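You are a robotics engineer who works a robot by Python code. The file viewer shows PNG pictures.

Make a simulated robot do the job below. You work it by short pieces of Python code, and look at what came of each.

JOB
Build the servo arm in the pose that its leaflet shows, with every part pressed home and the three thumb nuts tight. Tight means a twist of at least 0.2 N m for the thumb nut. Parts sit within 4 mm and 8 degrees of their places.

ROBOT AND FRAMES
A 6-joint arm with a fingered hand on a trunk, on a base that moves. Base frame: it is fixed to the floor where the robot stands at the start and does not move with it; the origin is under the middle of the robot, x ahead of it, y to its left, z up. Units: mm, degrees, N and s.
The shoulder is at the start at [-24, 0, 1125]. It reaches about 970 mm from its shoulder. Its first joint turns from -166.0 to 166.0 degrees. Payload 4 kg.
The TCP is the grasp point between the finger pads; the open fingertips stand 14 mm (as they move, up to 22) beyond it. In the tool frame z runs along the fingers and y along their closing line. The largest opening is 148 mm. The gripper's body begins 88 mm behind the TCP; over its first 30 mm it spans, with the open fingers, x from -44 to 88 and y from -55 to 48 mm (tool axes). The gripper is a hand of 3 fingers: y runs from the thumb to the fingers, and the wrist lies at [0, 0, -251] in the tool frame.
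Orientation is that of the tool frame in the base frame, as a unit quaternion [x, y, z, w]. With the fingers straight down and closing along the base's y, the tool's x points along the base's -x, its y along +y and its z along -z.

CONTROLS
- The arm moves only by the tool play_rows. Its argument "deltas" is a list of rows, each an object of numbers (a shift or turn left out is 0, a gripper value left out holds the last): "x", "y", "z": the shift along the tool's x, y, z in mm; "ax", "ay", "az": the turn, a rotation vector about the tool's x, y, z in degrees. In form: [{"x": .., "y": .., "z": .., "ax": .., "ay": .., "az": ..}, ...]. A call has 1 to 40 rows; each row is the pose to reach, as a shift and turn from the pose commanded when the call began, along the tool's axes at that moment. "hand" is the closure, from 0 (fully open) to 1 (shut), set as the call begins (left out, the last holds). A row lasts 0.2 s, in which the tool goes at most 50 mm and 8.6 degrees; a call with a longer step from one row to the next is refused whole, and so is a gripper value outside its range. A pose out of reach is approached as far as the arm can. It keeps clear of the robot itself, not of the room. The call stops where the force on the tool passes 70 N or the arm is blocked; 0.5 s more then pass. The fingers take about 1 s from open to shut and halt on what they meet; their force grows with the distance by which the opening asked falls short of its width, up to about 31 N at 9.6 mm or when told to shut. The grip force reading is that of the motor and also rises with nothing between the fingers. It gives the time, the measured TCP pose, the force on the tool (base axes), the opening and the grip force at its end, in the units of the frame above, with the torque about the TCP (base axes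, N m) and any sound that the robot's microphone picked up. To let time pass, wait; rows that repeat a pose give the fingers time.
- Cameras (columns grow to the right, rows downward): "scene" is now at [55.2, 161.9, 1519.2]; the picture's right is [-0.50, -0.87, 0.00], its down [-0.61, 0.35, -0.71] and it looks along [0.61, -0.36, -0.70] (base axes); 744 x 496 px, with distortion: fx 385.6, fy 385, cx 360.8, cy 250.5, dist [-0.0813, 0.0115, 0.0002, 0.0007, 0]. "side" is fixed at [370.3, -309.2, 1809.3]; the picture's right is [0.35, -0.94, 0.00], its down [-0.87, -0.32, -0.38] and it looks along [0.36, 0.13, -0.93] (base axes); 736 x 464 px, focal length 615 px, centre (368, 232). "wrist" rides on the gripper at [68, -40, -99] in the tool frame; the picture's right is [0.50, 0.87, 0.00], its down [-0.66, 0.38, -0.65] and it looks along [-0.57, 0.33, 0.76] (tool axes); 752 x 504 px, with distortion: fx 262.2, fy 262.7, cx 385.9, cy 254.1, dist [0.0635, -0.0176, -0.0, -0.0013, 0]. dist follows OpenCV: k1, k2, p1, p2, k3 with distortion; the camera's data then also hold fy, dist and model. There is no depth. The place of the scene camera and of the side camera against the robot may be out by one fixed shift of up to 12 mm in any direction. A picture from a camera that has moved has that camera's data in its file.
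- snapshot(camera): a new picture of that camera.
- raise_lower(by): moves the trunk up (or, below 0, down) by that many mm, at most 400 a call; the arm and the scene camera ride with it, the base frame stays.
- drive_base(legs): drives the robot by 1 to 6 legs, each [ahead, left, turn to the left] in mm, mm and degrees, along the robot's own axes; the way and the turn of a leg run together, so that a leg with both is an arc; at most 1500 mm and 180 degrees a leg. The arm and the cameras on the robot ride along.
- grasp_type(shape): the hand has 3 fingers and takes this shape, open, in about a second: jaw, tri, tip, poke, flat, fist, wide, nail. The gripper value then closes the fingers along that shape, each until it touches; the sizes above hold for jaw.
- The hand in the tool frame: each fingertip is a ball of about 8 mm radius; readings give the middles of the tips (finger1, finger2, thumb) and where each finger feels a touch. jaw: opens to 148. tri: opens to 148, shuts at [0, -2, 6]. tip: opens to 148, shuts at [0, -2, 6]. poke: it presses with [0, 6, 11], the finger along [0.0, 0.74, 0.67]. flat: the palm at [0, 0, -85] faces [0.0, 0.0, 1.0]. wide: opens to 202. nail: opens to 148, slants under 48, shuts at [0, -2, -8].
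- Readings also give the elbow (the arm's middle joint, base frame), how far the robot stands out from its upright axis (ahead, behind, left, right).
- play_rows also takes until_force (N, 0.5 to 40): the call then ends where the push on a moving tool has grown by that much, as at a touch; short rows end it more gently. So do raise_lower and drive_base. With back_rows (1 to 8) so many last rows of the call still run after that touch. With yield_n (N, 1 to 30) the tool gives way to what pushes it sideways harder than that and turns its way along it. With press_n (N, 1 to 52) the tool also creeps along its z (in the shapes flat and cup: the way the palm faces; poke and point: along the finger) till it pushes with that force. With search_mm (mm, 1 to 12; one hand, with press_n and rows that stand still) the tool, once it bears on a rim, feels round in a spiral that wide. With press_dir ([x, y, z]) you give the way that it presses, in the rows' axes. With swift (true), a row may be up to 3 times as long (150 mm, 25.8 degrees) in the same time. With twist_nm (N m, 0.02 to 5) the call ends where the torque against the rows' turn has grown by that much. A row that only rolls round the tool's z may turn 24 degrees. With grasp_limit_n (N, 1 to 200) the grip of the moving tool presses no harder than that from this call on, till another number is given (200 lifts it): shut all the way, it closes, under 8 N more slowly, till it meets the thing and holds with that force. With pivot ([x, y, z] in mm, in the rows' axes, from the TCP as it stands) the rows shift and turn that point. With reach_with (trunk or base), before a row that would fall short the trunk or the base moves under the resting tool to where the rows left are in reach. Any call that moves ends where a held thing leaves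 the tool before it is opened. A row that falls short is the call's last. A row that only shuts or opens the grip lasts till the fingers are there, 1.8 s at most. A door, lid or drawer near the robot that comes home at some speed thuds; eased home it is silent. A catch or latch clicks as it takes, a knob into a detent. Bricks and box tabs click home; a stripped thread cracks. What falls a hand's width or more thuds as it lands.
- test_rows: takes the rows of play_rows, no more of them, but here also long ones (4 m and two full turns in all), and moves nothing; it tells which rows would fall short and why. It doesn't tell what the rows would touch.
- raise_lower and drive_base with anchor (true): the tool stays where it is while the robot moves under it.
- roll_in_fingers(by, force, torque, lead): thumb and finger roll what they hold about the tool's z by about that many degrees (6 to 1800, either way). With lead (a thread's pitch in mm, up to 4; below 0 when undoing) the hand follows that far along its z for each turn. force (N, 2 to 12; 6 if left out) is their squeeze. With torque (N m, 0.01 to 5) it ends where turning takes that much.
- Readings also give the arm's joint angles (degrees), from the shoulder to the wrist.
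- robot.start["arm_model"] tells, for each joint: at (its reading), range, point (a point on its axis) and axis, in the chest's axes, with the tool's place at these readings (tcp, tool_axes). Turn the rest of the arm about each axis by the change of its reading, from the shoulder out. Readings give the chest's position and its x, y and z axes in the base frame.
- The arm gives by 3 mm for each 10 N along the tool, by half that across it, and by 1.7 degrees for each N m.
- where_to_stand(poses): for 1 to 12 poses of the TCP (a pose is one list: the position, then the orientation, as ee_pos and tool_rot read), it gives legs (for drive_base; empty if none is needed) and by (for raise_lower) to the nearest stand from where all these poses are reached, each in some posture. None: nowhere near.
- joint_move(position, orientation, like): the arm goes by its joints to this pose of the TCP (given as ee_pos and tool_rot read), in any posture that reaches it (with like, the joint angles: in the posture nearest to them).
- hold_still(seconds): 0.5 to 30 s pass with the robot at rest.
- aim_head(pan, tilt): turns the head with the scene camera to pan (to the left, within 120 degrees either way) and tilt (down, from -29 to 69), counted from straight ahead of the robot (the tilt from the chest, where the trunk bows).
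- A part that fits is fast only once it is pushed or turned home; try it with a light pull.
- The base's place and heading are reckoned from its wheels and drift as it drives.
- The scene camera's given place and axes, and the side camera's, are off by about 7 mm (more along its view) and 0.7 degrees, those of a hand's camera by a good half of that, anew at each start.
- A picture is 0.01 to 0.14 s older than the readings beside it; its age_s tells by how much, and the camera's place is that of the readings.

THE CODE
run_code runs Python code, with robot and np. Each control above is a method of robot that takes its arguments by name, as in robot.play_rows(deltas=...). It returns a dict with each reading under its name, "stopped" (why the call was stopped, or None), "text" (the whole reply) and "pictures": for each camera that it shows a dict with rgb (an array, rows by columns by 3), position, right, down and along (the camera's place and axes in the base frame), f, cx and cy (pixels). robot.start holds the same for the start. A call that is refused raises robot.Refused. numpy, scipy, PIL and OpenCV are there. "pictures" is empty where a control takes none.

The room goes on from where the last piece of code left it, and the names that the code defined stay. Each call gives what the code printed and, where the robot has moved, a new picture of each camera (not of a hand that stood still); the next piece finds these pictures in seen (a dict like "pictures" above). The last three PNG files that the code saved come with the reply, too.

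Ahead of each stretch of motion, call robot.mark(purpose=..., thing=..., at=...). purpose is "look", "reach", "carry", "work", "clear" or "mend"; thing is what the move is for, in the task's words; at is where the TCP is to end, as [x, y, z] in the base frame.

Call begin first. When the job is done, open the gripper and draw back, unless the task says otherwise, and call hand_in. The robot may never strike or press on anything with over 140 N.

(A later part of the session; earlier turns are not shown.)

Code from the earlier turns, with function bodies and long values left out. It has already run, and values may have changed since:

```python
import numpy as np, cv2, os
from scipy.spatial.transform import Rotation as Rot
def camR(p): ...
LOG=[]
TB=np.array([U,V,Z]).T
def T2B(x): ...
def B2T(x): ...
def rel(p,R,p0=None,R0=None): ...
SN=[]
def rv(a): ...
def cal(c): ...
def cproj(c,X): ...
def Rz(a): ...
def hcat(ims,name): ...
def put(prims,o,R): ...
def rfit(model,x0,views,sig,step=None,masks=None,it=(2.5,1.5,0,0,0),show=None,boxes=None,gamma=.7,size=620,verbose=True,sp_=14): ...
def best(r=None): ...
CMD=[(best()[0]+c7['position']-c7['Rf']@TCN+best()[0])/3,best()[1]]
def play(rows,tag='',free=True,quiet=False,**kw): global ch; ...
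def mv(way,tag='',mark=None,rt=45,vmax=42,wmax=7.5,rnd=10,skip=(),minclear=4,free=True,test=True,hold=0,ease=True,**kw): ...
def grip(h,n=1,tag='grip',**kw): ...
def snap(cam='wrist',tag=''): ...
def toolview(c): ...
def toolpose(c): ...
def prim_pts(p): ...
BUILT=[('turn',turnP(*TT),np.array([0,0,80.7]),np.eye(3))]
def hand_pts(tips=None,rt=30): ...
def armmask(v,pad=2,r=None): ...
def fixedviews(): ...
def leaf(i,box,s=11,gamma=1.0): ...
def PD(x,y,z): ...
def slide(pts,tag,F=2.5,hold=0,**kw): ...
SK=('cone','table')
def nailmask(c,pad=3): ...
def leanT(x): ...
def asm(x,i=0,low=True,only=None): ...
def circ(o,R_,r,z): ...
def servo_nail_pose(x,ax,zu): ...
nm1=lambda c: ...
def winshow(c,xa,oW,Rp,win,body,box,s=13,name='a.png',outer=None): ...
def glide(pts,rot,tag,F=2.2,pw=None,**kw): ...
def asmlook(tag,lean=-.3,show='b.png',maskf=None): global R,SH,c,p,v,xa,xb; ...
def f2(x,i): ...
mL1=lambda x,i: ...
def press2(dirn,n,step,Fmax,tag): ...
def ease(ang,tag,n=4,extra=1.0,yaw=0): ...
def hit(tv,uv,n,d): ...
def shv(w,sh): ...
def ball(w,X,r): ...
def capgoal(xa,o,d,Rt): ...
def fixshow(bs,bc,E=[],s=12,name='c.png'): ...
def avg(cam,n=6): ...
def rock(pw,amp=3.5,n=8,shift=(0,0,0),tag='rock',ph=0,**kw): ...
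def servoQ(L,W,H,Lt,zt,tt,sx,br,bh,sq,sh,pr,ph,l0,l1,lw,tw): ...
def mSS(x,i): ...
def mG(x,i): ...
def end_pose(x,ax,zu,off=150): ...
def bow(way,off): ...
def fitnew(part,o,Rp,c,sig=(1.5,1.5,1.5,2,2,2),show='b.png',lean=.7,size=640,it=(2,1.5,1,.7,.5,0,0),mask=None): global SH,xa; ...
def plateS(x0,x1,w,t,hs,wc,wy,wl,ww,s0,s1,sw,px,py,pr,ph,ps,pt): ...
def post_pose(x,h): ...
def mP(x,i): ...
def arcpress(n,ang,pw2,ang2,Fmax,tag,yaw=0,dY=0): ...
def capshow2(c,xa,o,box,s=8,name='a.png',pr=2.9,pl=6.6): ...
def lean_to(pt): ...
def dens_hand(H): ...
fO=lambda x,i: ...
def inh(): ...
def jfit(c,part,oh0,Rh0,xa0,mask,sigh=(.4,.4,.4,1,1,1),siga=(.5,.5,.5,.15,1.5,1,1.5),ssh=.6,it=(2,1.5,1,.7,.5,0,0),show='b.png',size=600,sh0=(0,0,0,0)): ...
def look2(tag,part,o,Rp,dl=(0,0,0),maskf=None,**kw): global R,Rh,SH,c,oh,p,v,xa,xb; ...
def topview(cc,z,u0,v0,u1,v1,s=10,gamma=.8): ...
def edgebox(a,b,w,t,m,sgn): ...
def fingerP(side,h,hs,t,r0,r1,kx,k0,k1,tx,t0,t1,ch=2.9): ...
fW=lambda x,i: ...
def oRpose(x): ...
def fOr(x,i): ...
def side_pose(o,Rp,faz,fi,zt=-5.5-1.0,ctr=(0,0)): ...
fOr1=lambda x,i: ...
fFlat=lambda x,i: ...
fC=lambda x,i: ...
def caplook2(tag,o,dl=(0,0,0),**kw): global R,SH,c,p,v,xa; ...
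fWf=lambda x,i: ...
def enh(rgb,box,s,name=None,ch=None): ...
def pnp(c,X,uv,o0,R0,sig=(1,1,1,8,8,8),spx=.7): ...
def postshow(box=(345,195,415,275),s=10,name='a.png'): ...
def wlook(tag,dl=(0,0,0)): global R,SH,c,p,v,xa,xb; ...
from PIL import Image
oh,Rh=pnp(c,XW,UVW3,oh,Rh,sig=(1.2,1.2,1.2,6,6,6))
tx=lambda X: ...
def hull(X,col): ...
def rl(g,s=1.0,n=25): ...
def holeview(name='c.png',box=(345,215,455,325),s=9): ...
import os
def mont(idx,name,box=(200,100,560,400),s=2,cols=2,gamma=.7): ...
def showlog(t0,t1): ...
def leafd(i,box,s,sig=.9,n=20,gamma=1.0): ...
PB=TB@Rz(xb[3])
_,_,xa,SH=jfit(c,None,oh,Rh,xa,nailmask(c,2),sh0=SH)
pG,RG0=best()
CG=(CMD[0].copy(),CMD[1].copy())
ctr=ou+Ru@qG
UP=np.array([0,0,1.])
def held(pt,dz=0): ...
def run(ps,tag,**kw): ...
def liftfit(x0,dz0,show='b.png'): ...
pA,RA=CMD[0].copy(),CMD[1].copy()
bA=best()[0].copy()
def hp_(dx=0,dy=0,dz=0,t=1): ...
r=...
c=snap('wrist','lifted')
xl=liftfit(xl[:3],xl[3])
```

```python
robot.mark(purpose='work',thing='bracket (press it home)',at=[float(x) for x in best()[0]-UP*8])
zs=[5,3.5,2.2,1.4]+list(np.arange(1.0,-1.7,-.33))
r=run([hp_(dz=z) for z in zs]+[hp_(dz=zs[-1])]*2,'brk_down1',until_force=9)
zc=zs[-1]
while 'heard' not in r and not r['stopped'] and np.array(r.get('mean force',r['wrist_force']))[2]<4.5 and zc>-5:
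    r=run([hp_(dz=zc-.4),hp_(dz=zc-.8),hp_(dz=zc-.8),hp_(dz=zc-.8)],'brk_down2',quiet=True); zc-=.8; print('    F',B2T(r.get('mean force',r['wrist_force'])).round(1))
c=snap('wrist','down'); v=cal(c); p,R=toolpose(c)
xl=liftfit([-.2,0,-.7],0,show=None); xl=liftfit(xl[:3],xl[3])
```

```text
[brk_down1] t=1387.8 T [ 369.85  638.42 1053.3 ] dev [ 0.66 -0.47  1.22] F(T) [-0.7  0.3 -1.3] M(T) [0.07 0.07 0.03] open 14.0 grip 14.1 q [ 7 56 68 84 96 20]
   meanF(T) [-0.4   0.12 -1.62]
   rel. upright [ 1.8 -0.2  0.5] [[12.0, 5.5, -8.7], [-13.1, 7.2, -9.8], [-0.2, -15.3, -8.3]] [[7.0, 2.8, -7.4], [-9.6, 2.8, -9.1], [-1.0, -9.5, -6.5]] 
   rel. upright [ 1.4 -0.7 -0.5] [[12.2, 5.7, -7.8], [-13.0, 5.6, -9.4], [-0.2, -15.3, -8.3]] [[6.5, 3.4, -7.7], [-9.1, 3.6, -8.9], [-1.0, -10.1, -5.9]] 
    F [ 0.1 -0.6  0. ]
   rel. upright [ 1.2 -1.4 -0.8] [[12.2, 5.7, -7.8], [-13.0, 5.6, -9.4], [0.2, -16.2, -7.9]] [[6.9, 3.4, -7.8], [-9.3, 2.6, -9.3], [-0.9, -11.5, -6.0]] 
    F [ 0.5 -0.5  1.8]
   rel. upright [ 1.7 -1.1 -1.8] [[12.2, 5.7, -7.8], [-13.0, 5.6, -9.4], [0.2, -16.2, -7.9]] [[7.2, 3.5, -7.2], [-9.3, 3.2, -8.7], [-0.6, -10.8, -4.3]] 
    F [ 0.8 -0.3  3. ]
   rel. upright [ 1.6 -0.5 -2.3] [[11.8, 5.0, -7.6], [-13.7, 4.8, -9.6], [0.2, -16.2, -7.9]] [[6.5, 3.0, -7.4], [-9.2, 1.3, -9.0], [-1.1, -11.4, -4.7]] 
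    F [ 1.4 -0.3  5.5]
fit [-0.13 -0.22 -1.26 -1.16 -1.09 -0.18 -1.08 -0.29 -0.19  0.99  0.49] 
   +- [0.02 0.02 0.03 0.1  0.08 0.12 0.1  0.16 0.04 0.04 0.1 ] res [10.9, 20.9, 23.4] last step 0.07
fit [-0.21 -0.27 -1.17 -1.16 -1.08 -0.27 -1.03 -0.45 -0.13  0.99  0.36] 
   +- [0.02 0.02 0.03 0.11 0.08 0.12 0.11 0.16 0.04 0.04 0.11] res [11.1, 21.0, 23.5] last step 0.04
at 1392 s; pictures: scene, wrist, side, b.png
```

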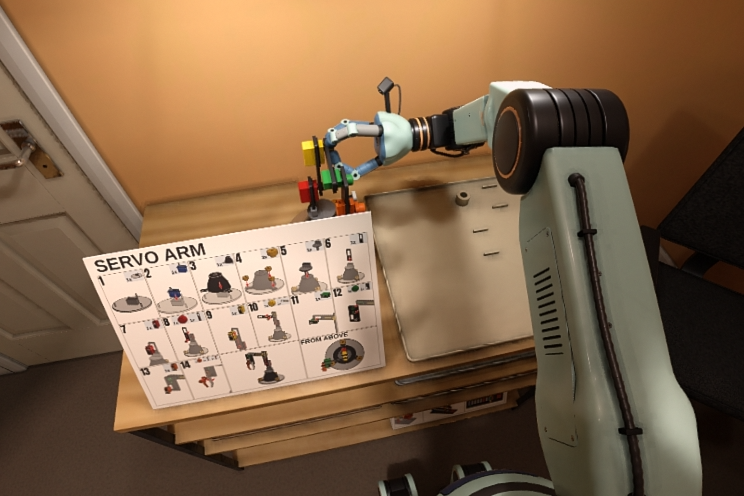

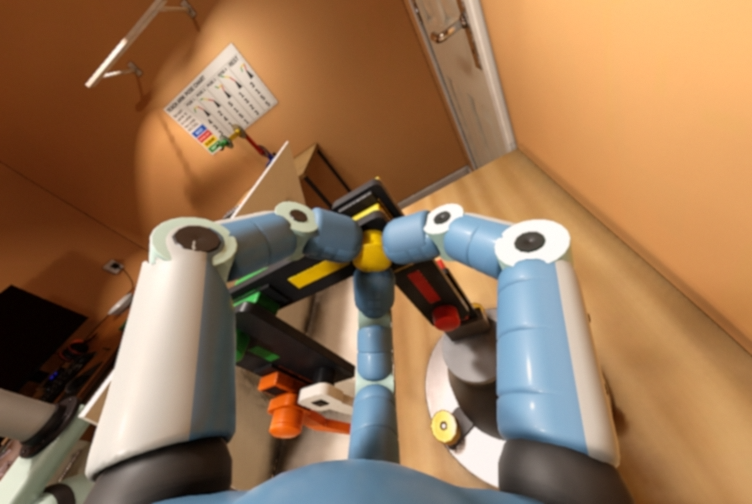

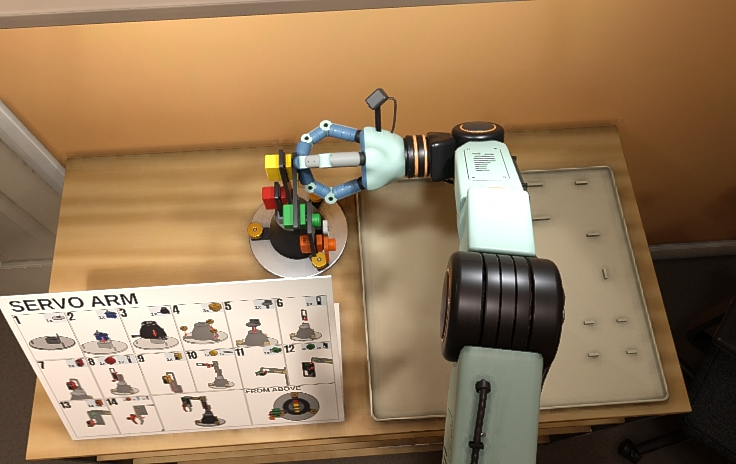

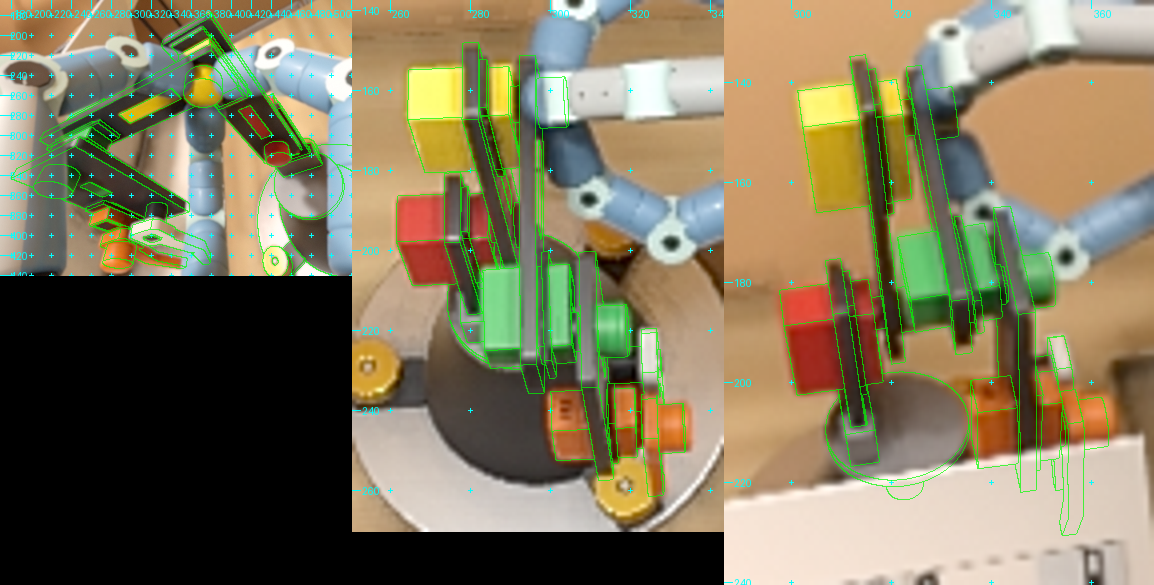

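```python
robot.mark(purpose='mend',thing='bracket (seat it again in its slot)',at=[float(x) for x in best()[0]+PD(0,-4,0)])
r=run([hp_(dz=z) for z in (-3.5,-2,-.5,1,1.8)]+[hp_(dy=y,dz=1.8) for y in (-1.5,-3.2,-4.6,-5.3,-5.3,-5.3)],'brk_up3')
def Fz(r): return float(np.array(r.get('mean force',r['wrist_force']))[2])
zc=1.8; yc=-5.3
while 'heard' not in r and not r['stopped'] and Fz(r)<5 and zc>-6:
    r=run([hp_(dy=yc,dz=zc-.5),hp_(dy=yc,dz=zc-1),hp_(dy=yc,dz=zc-1.3),hp_(dy=yc,dz=zc-1.3)],'brk_down3',quiet=True); zc-=1.3; print('    z %.1f F'%zc,B2T(r.get('mean force',r['wrist_force'])).round(1))
c=snap('wrist','down3'); v=cal(c); p,R=toolpose(c)
xl=liftfit([1.3,0,-.7],.5,show=None); xl=liftfit(xl[:3],xl[3])
```

```text
[brk_up3] t=1393.8 T [ 375.23  638.29 1053.8 ] dev [ 0.75 -0.56 -0.12] F(T) [-0.4 -0.7 -1.6] M(T) [-0.02  0.03  0.03] open 13.5 grip 13.9 q [ 8 57 68 85 98 20]
   meanF(T) [-0.27 -0.27 -1.84]
   rel. upright [ 1.7 -5.6  1. ] [[12.2, 5.9, -8.5], [-13.9, 5.0, -9.2], [-0.4, -15.3, -8.8]] [[7.3, 4.3, -8.9], [-8.6, 3.9, -9.3], [-0.4, -8.8, -5.6]] 
   rel. upright [ 1.4 -6.   1.8] [[12.2, 5.9, -8.5], [-13.2, 5.1, -9.5], [-0.4, -15.3, -8.8]] [[6.3, 4.4, -7.4], [-8.2, 4.0, -10.6], [-0.6, -9.2, -6.2]] 
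    z 0.5 F [ 0.8 -0.2  0.2]
   rel. upright [ 1.5 -6.1 -0.5] [[12.2, 5.9, -8.5], [-12.8, 5.8, -8.8], [-0.4, -15.3, -8.8]] [[7.0, 3.8, -7.6], [-7.6, 3.6, -9.1], [-0.8, -10.2, -4.3]] 
    z -0.8 F [ 0.5 -0.8  1.2]
   rel. upright [ 1.1 -6.1 -1.7] [[12.2, 5.9, -8.5], [-13.1, 7.1, -9.1], [-0.4, -15.3, -8.8]] [[6.9, 3.7, -8.2], [-8.3, 3.7, -8.8], [-1.5, -11.0, -5.3]] 
    z -2.1 F [ 0.3 -1.1  1.8]
   rel. upright [ 1.4 -6.3 -2.1] [[12.2, 5.9, -8.5], [-13.1, 7.1, -9.1], [-0.4, -15.3, -8.8]] [[7.2, 3.9, -7.0], [-8.4, 3.8, -10.4], [-1.3, -9.8, -4.9]] 
    z -3.4 F [ 0.8 -0.5  4.1]
   rel. upright [ 1.4 -6.1 -2.4] [[12.2, 5.9, -8.5], [-12.6, 6.6, -9.0], [-0.4, -15.3, -8.8]] [[6.9, 2.8, -8.5], [-8.6, 4.3, -10.9], [-1.0, -9.6, -4.9]] 
    z -4.7 F [ 0.7 -0.1  6.1]
fit [ 1.99 -0.03 -0.46 -0.72 -1.46 -0.04 -1.56  0.02  0.09  0.67  0.71] 
   +- [0.02 0.02 0.03 0.11 0.08 0.12 0.1  0.16 0.04 0.04 0.1 ] res [12.1, 21.1, 23.2] last step 0.12
fit [ 1.84 -0.05 -0.31 -0.98 -1.44 -0.08 -1.53 -0.08  0.34  0.61  0.79] 
   +- [0.02 0.02 0.03 0.12 0.08 0.12 0.11 0.16 0.04 0.04 0.11] res [12.3, 21.0, 23.4] last step 0.03
at 1399 s; pictures: scene, wrist, side, b.png
```

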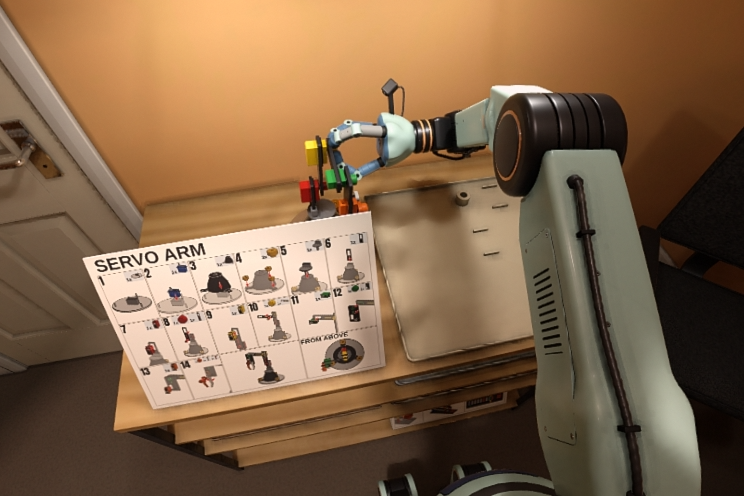

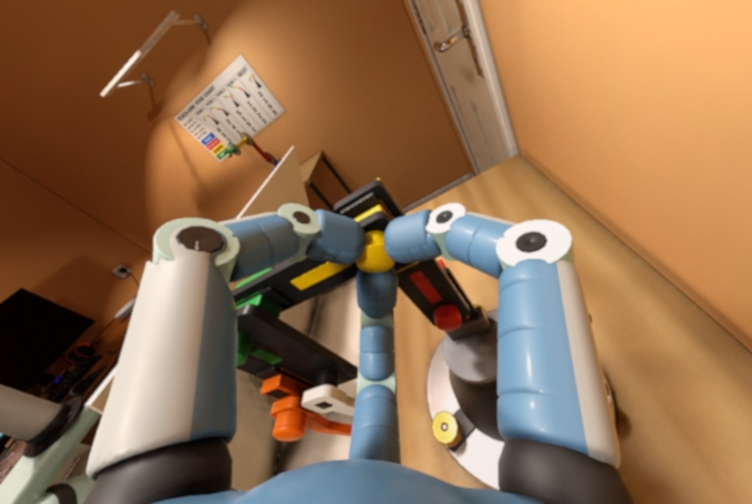

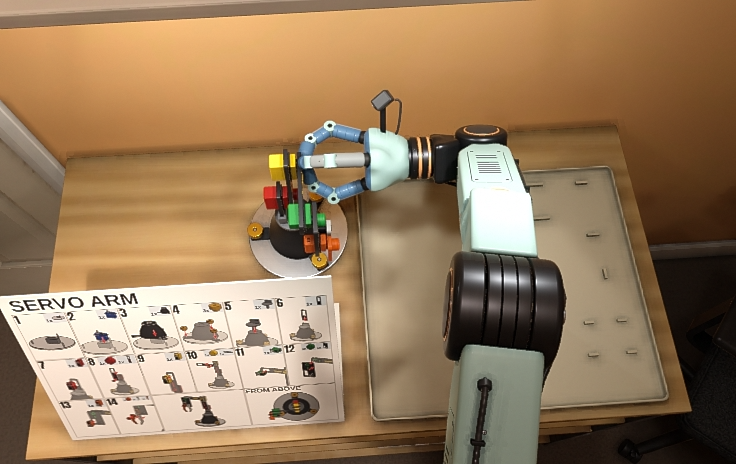

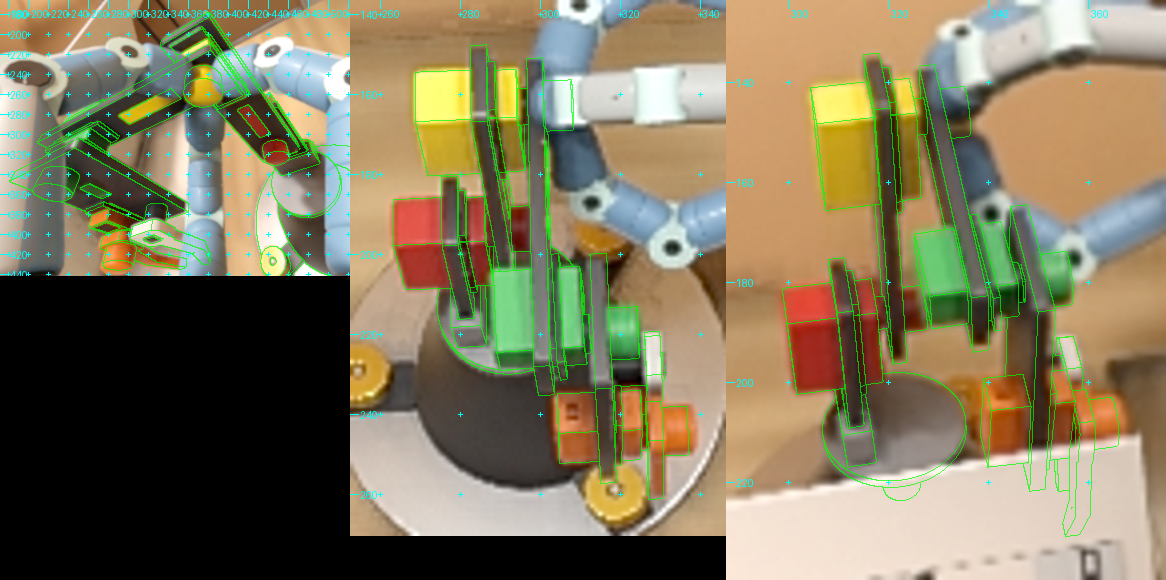

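```python
robot.mark(purpose='clear',thing='yellow cap',at=[float(x) for x in pG+PD(-10,-160,25)])
p0_,R0_=CMD[0].copy(),CMD[1].copy(); p1_=CG[0]+PD(.3,0,-.2)
ps=[(p0_+(p1_-p0_)*np.array([t,t,tz]),rv(np.degrees(Rot.from_matrix(CG[1]@R0_.T).as_rotvec())*t)@R0_) for t,tz in ((.05,.35),(.2,.7),(.5,.9),(.8,1),(1,1),(1,1))]
r=run(ps,'brk_rest2',grasp_limit_n=7)
r=grip(.85,1,'ycap_let_go2')
r=slide([(0,-3,0),(0,-10,0),(0,-22,0),(0,-38,0),(0,-52,0)],'ycap_back2',F=0)
r=mv([(CMD[0]+PD(-10,-108,25),CMD[1])],'draw_back',rt=80,skip=SK,hand=0.,vmax=28)
c=snap('wrist','final'); v=cal(c); p,R=toolpose(c)
x0=xa.copy(); x0[4:7]=[1.2,-2.3,-.5]
_,_,xa,SH=jfit(c,None,oh,Rh,x0,nailmask(c,2),siga=(1,1,1,.3,1.5,1,1.5),sh0=SH); print(xa.round(2))
print([(L['tag'],L['heard']) for L in LOG if 'heard' in L and L['time_s']>1372])
```

```text
[brk_rest2] t=1400.1 T [ 374.44  630.18 1051.62] dev [ 0.37 -0.12 -0.54] F(T) [-0.8  0.2 -1.4] M(T) [-0.03  0.01 -0.04] open 14.4 grip 7.3 q [ 8 56 68 83 99 16]
   rel. upright [-6.4 -4.8 -1.2] [[12.6, 7.3, -8.7], [-12.5, 6.4, -8.3], [-0.4, -15.3, -8.8]] [[7.3, 4.2, -7.1], [-7.6, 3.6, -8.7], [-1.6, -9.1, -9.2]] 
[ycap_let_go2] t=1401.2 T [ 375.1   630.42 1051.94] dev [ 1.04  0.12 -0.22] F(T) [-0.1 -0.9  0.2] M(T) [-0.02  0.01 -0.02] open 21.4 grip 0.1 q [ 8 56 68 83 99 16]
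   meanF(T) [ 0.22 -0.06 -0.76]
   tips [[16.9, 8.7, -7.0], [-16.7, 9.2, -9.2], [0.0, -18.9, -8.3]] touch None
[ycap_back2] t=1402.6 T [ 426.78  630.02 1052.45] dev [0.72 0.22 0.29] F(T) [ 0.7 -0.3  0.2] M(T) [-0.03 -0.01 -0.01] open 21.8 grip 0.0 q [ 12  58  64  81 103  18]
   went (plate XYZ) [  0.1 -51.7   0.5]
[draw_back] t=1404.1 T [ 534.81  619.47 1077.41] dev [0.85 0.7  0.25] F(T) [-0.2 -0.2  0.1] M(T) [-0.    0.01 -0.02] open 147.3 grip 0.1 q [ 21  61  54  78 112  24]
fit [  1.2   -0.01  -5.24   0.     0.     0.   346.61 637.28 809.8   89.27   0.87  -2.68  -0.49  -0.21  -0.64  -0.03  -0.62] 
   +- [0.   0.   0.   0.   0.   0.   0.04 0.04 0.05 0.07 0.03 0.02 0.07 0.09 0.12 0.12 0.17] res [9.9, 20.7, 22.8] last step 0.08
[346.61 637.28 809.8   89.27   0.87  -2.68  -0.49]
[]
at 1404 s; pictures: scene, wrist, side, b.png
```

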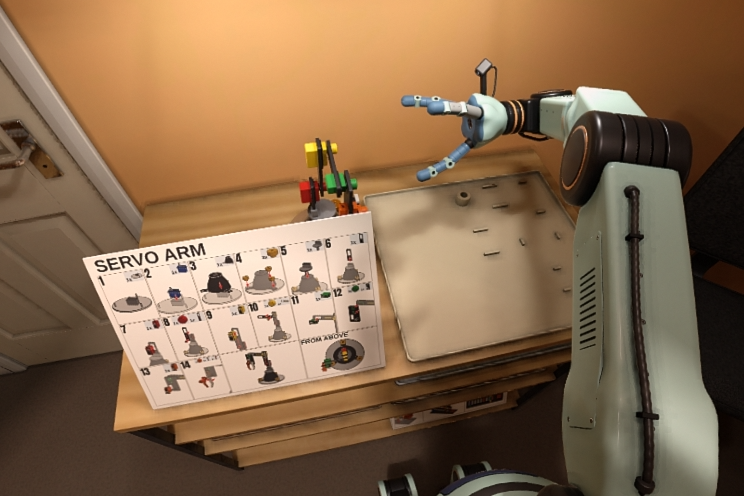

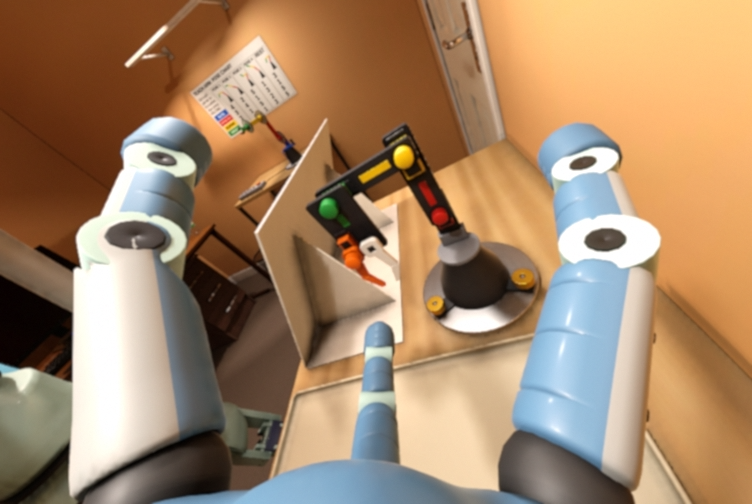

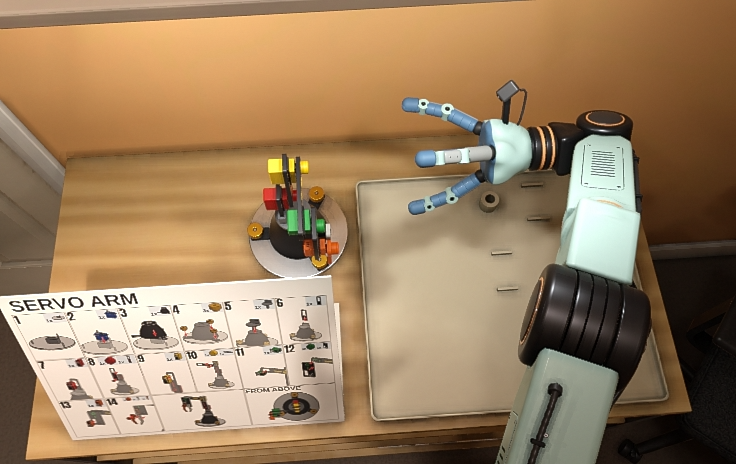

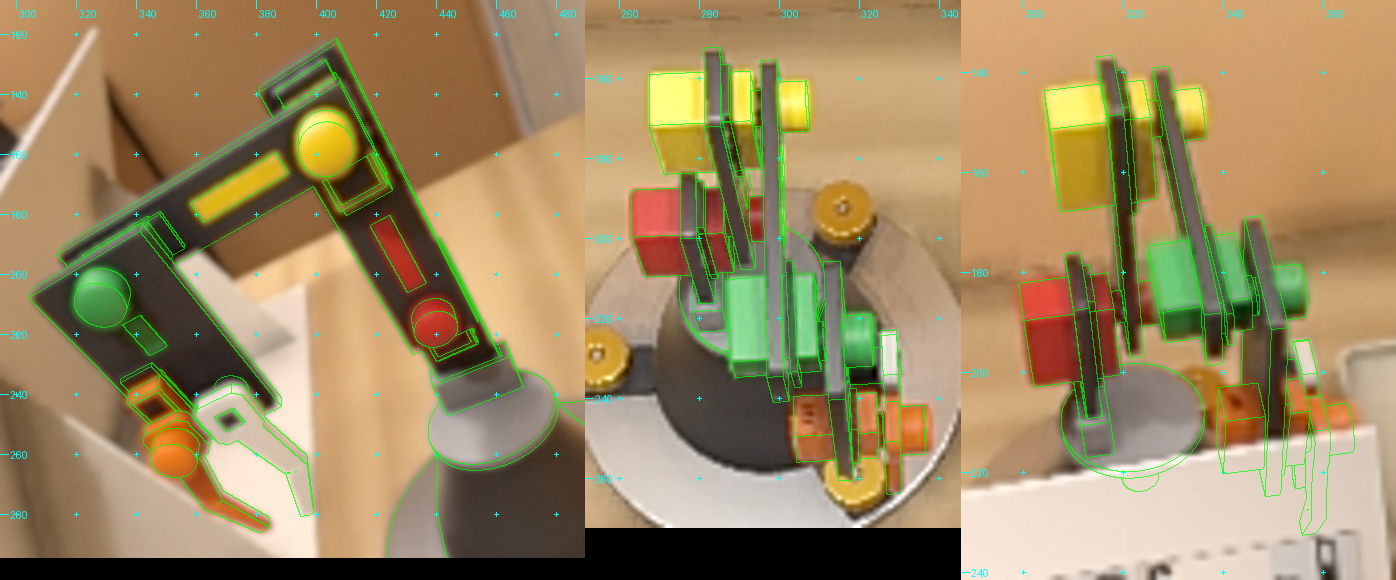

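```python
im=Image.fromarray(avg('wrist',8)).resize((752*4,504*4),Image.BICUBIC).rotate(-27,center=(420*4,230*4),resample=Image.BICUBIC).crop((285*4,105*4,545*4,360*4)).resize((884,867))
hcat([im,leaf(4,(165,12,245,105),s=9.3,gamma=.8)],'a.png')
oo,R_=leanT(xa); x0=xa.copy(); x0[4:7]=(-.35,0,-.8); ou,Ru=leanT(x0)
print({n:round(float(np.linalg.norm(oo+R_@o_-ou-Ru@o_)),1) for n,pr,o_,RR in BUILT[1:]})
```

```text
{'brk': 2.5, 'red': 2.7, 'rlink': 3.0, 'rcap': 3.0, 'yel': 7.4, 'ylink': 7.8, 'ycap': 7.8, 'green': 9.1, 'gplate': 9.5, 'gcap': 9.5, 'orange': 7.7, 'ofinger': 7.8, 'ocap': 7.8, 'wfinger': 6.9}
at 1404 s; pictures: a.png
```

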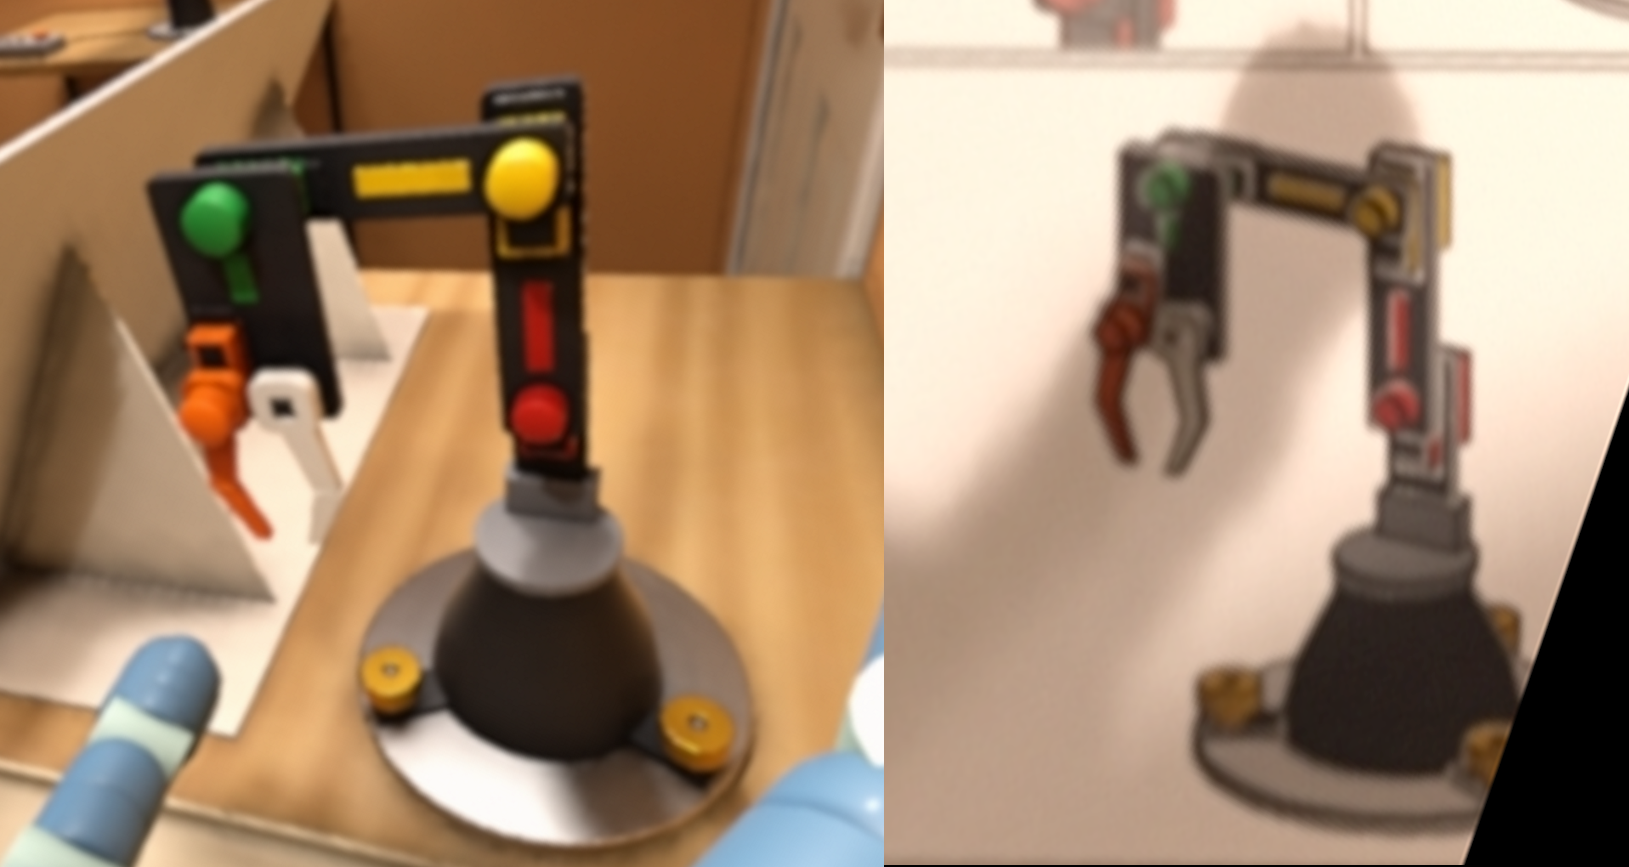

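```python
for i in range(166,179): print(i,SN[i]['tag'],SN[i]['cam'],SN[i].get('t',''),B2T(SN[i]['pf']).round(1) if 'pf' in SN[i] else '',SN[i].get('tips',''))
TUp=BUILT[0]; BRp=BUILT[1]
def brkfit(i,show=None):
    c_=SN[i]; v_=cal(c_)
    def f(x,j):
        o=T2B(x[:3]); Rb=TB@Rz(x[3])@rv([x[4],x[5],0]); Q=rv(x[6:9]); pv=np.array([0,16,90.])
        P_=put(TUp[1][:1]+TUp[1][2:],o+Rb@(TUp[2]-pv),Rb@TUp[3])
        return P_+put(BRp[1],o+Rb@(Q@(BRp[2]-pv)+x[9:12]),Rb@Q@BRp[3])
    x0=np.r_[B2T(T2B([347.1,638,810.6])+TB@Rz(89.2)@np.array([0,16,90.])),89.2,np.zeros(8)]
    tv=toolview(c_); m=np.full(c_['rgb'].shape[:2],255,np.uint8); H=hand_pts(c_['tips'])
    for k in range(3):
        ch_=H[9*k:9*k+9]
        for a,b in zip(ch_[:-1],ch_[1:]):
            for s in np.linspace(0,1,4):
                q=a+(b-a)*s; Xc=(q[:3]-tv['position'])@camR(tv)
                if Xc[2]>15:
                    uv=cproj(tv,q[:3])[0]; cv2.circle(m,(int(uv[0]),int(uv[1])),int(262*q[3]*np.linalg.norm(Xc)**.5/Xc[2]**1.5+5),0,-1)
    x=rfit(f,x0,[v_],[2,2,2,1,.4,.4,2,2,1.5,.3,.3,.7],step=[.25]*3+[.4]*6+[.25]*3,masks=[m],it=(2.5,2,1.5,1,.7,.5,0,0),show=show,boxes=[(215,140,480,380)],size=520,verbose=False)
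    print(i,c_['tag'],'turntable',x[:6].round(2),'bracket lean',x[6:9].round(2),'shift',x[9:].round(2)); return x
ims=[]
for i in (168,171,172,175,176,177,178):
    if SN[i]['cam']=='wrist':
        brkfit(i,'t.png'); ims.append(Image.open('t.png').copy())
os.remove('t.png')
W,H=ims[0].size; M=Image.new('RGB',(W*3,H*2))
for k,i in enumerate(ims[:6]): M.paste(i,((k%3)*W,(k//3)*H))
M.save('a.png')
```

```text
166 brk_in2 wrist  [336.  644.4 945.2] [[13.2, 12.2, 2.9], [-11.6, 12.4, 3.8], [-0.5, -24.3, 5.5]]
167 press wrist  [335.8 644.7 941.5] [[13.2, 12.2, 2.9], [-10.0, 11.8, 3.2], [-0.5, -24.3, 5.5]]
168 brk_top wrist  [337.1 637.6 941.3] [[41.9, 25.6, 6.0], [-43.7, 24.8, 5.5], [0.3, -50.2, 6.2]]
169 brk_top side   [[41.9, 25.6, 6.0], [-43.7, 24.8, 5.5], [0.3, -50.2, 6.2]]
170 brk_top scene   [[41.9, 25.6, 6.0], [-43.7, 24.8, 5.5], [0.3, -50.2, 6.2]]
171 press wrist  [337.5 638.3 929. ] [[45.5, 27.5, 6.5], [-43.7, 24.8, 5.5], [0.3, -50.2, 6.2]]
172 press wrist  [337.6 638.1 926.9] [[46.6, 27.4, 6.8], [-43.7, 24.8, 5.5], [0.3, -50.2, 6.2]]
173 grip wrist  [335.6 637.9 958.6] [[21.3, 12.2, 5.7], [-20.9, 12.7, 5.5], [-0.5, -23.6, 6.6]]
174 pull wrist  [336.6 638.5 962.8] [[19.8, 11.4, 7.3], [-22.0, 12.0, 5.6], [-0.5, -23.6, 6.6]]
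175 press wrist  [338.  637.4 941.5] [[34.3, 20.2, 7.2], [-28.9, 16.9, 5.7], [0.4, -34.3, 5.8]]
176 press side   [[34.3, 20.2, 7.2], [-28.9, 16.9, 5.7], [0.4, -34.3, 5.8]]
177 press scene   [[34.3, 20.2, 7.2], [-28.9, 16.9, 5.7], [0.4, -34.3, 5.8]]
178 now wrist  [338.  637.4 941.5] [[34.3, 20.2, 7.2], [-28.9, 16.9, 5.7], [0.4, -34.3, 5.8]]
168 brk_top turntable [330.87 638.97 899.6   90.16  -0.31  -0.37] bracket lean [-0.25  0.59 -1.63] shift [ 0.03 -0.17  0.14]
171 press turntable [330.88 638.61 899.59  90.51  -0.12  -0.28] bracket lean [-0.    0.33 -1.97] shift [-0.14 -0.52  0.01]
172 press turntable [330.9  638.36 899.14  90.24  -0.35  -0.43] bracket lean [ 1.09  0.13 -1.34] shift [-0.13 -0.36  0.04]
175 press turntable [331.26 638.1  899.07  90.78   0.41   0.06] bracket lean [-0.42 -0.03 -2.52] shift [ 0.14 -0.22 -0.19]
178 now turntable [331.27 638.08 899.09  90.83   0.43   0.05] bracket lean [-0.44 -0.01 -2.55] shift [ 0.16 -0.18 -0.22]
at 1404 s; pictures: a.png
```

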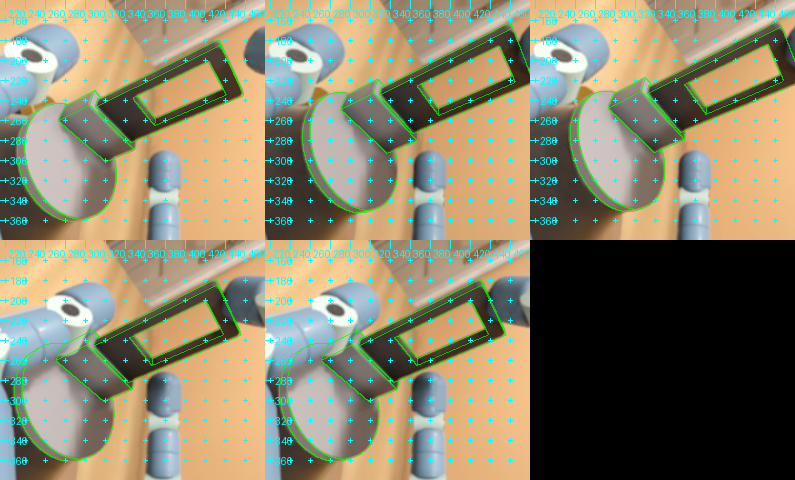

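Request:
hand_in()

```text
Handed in.
```

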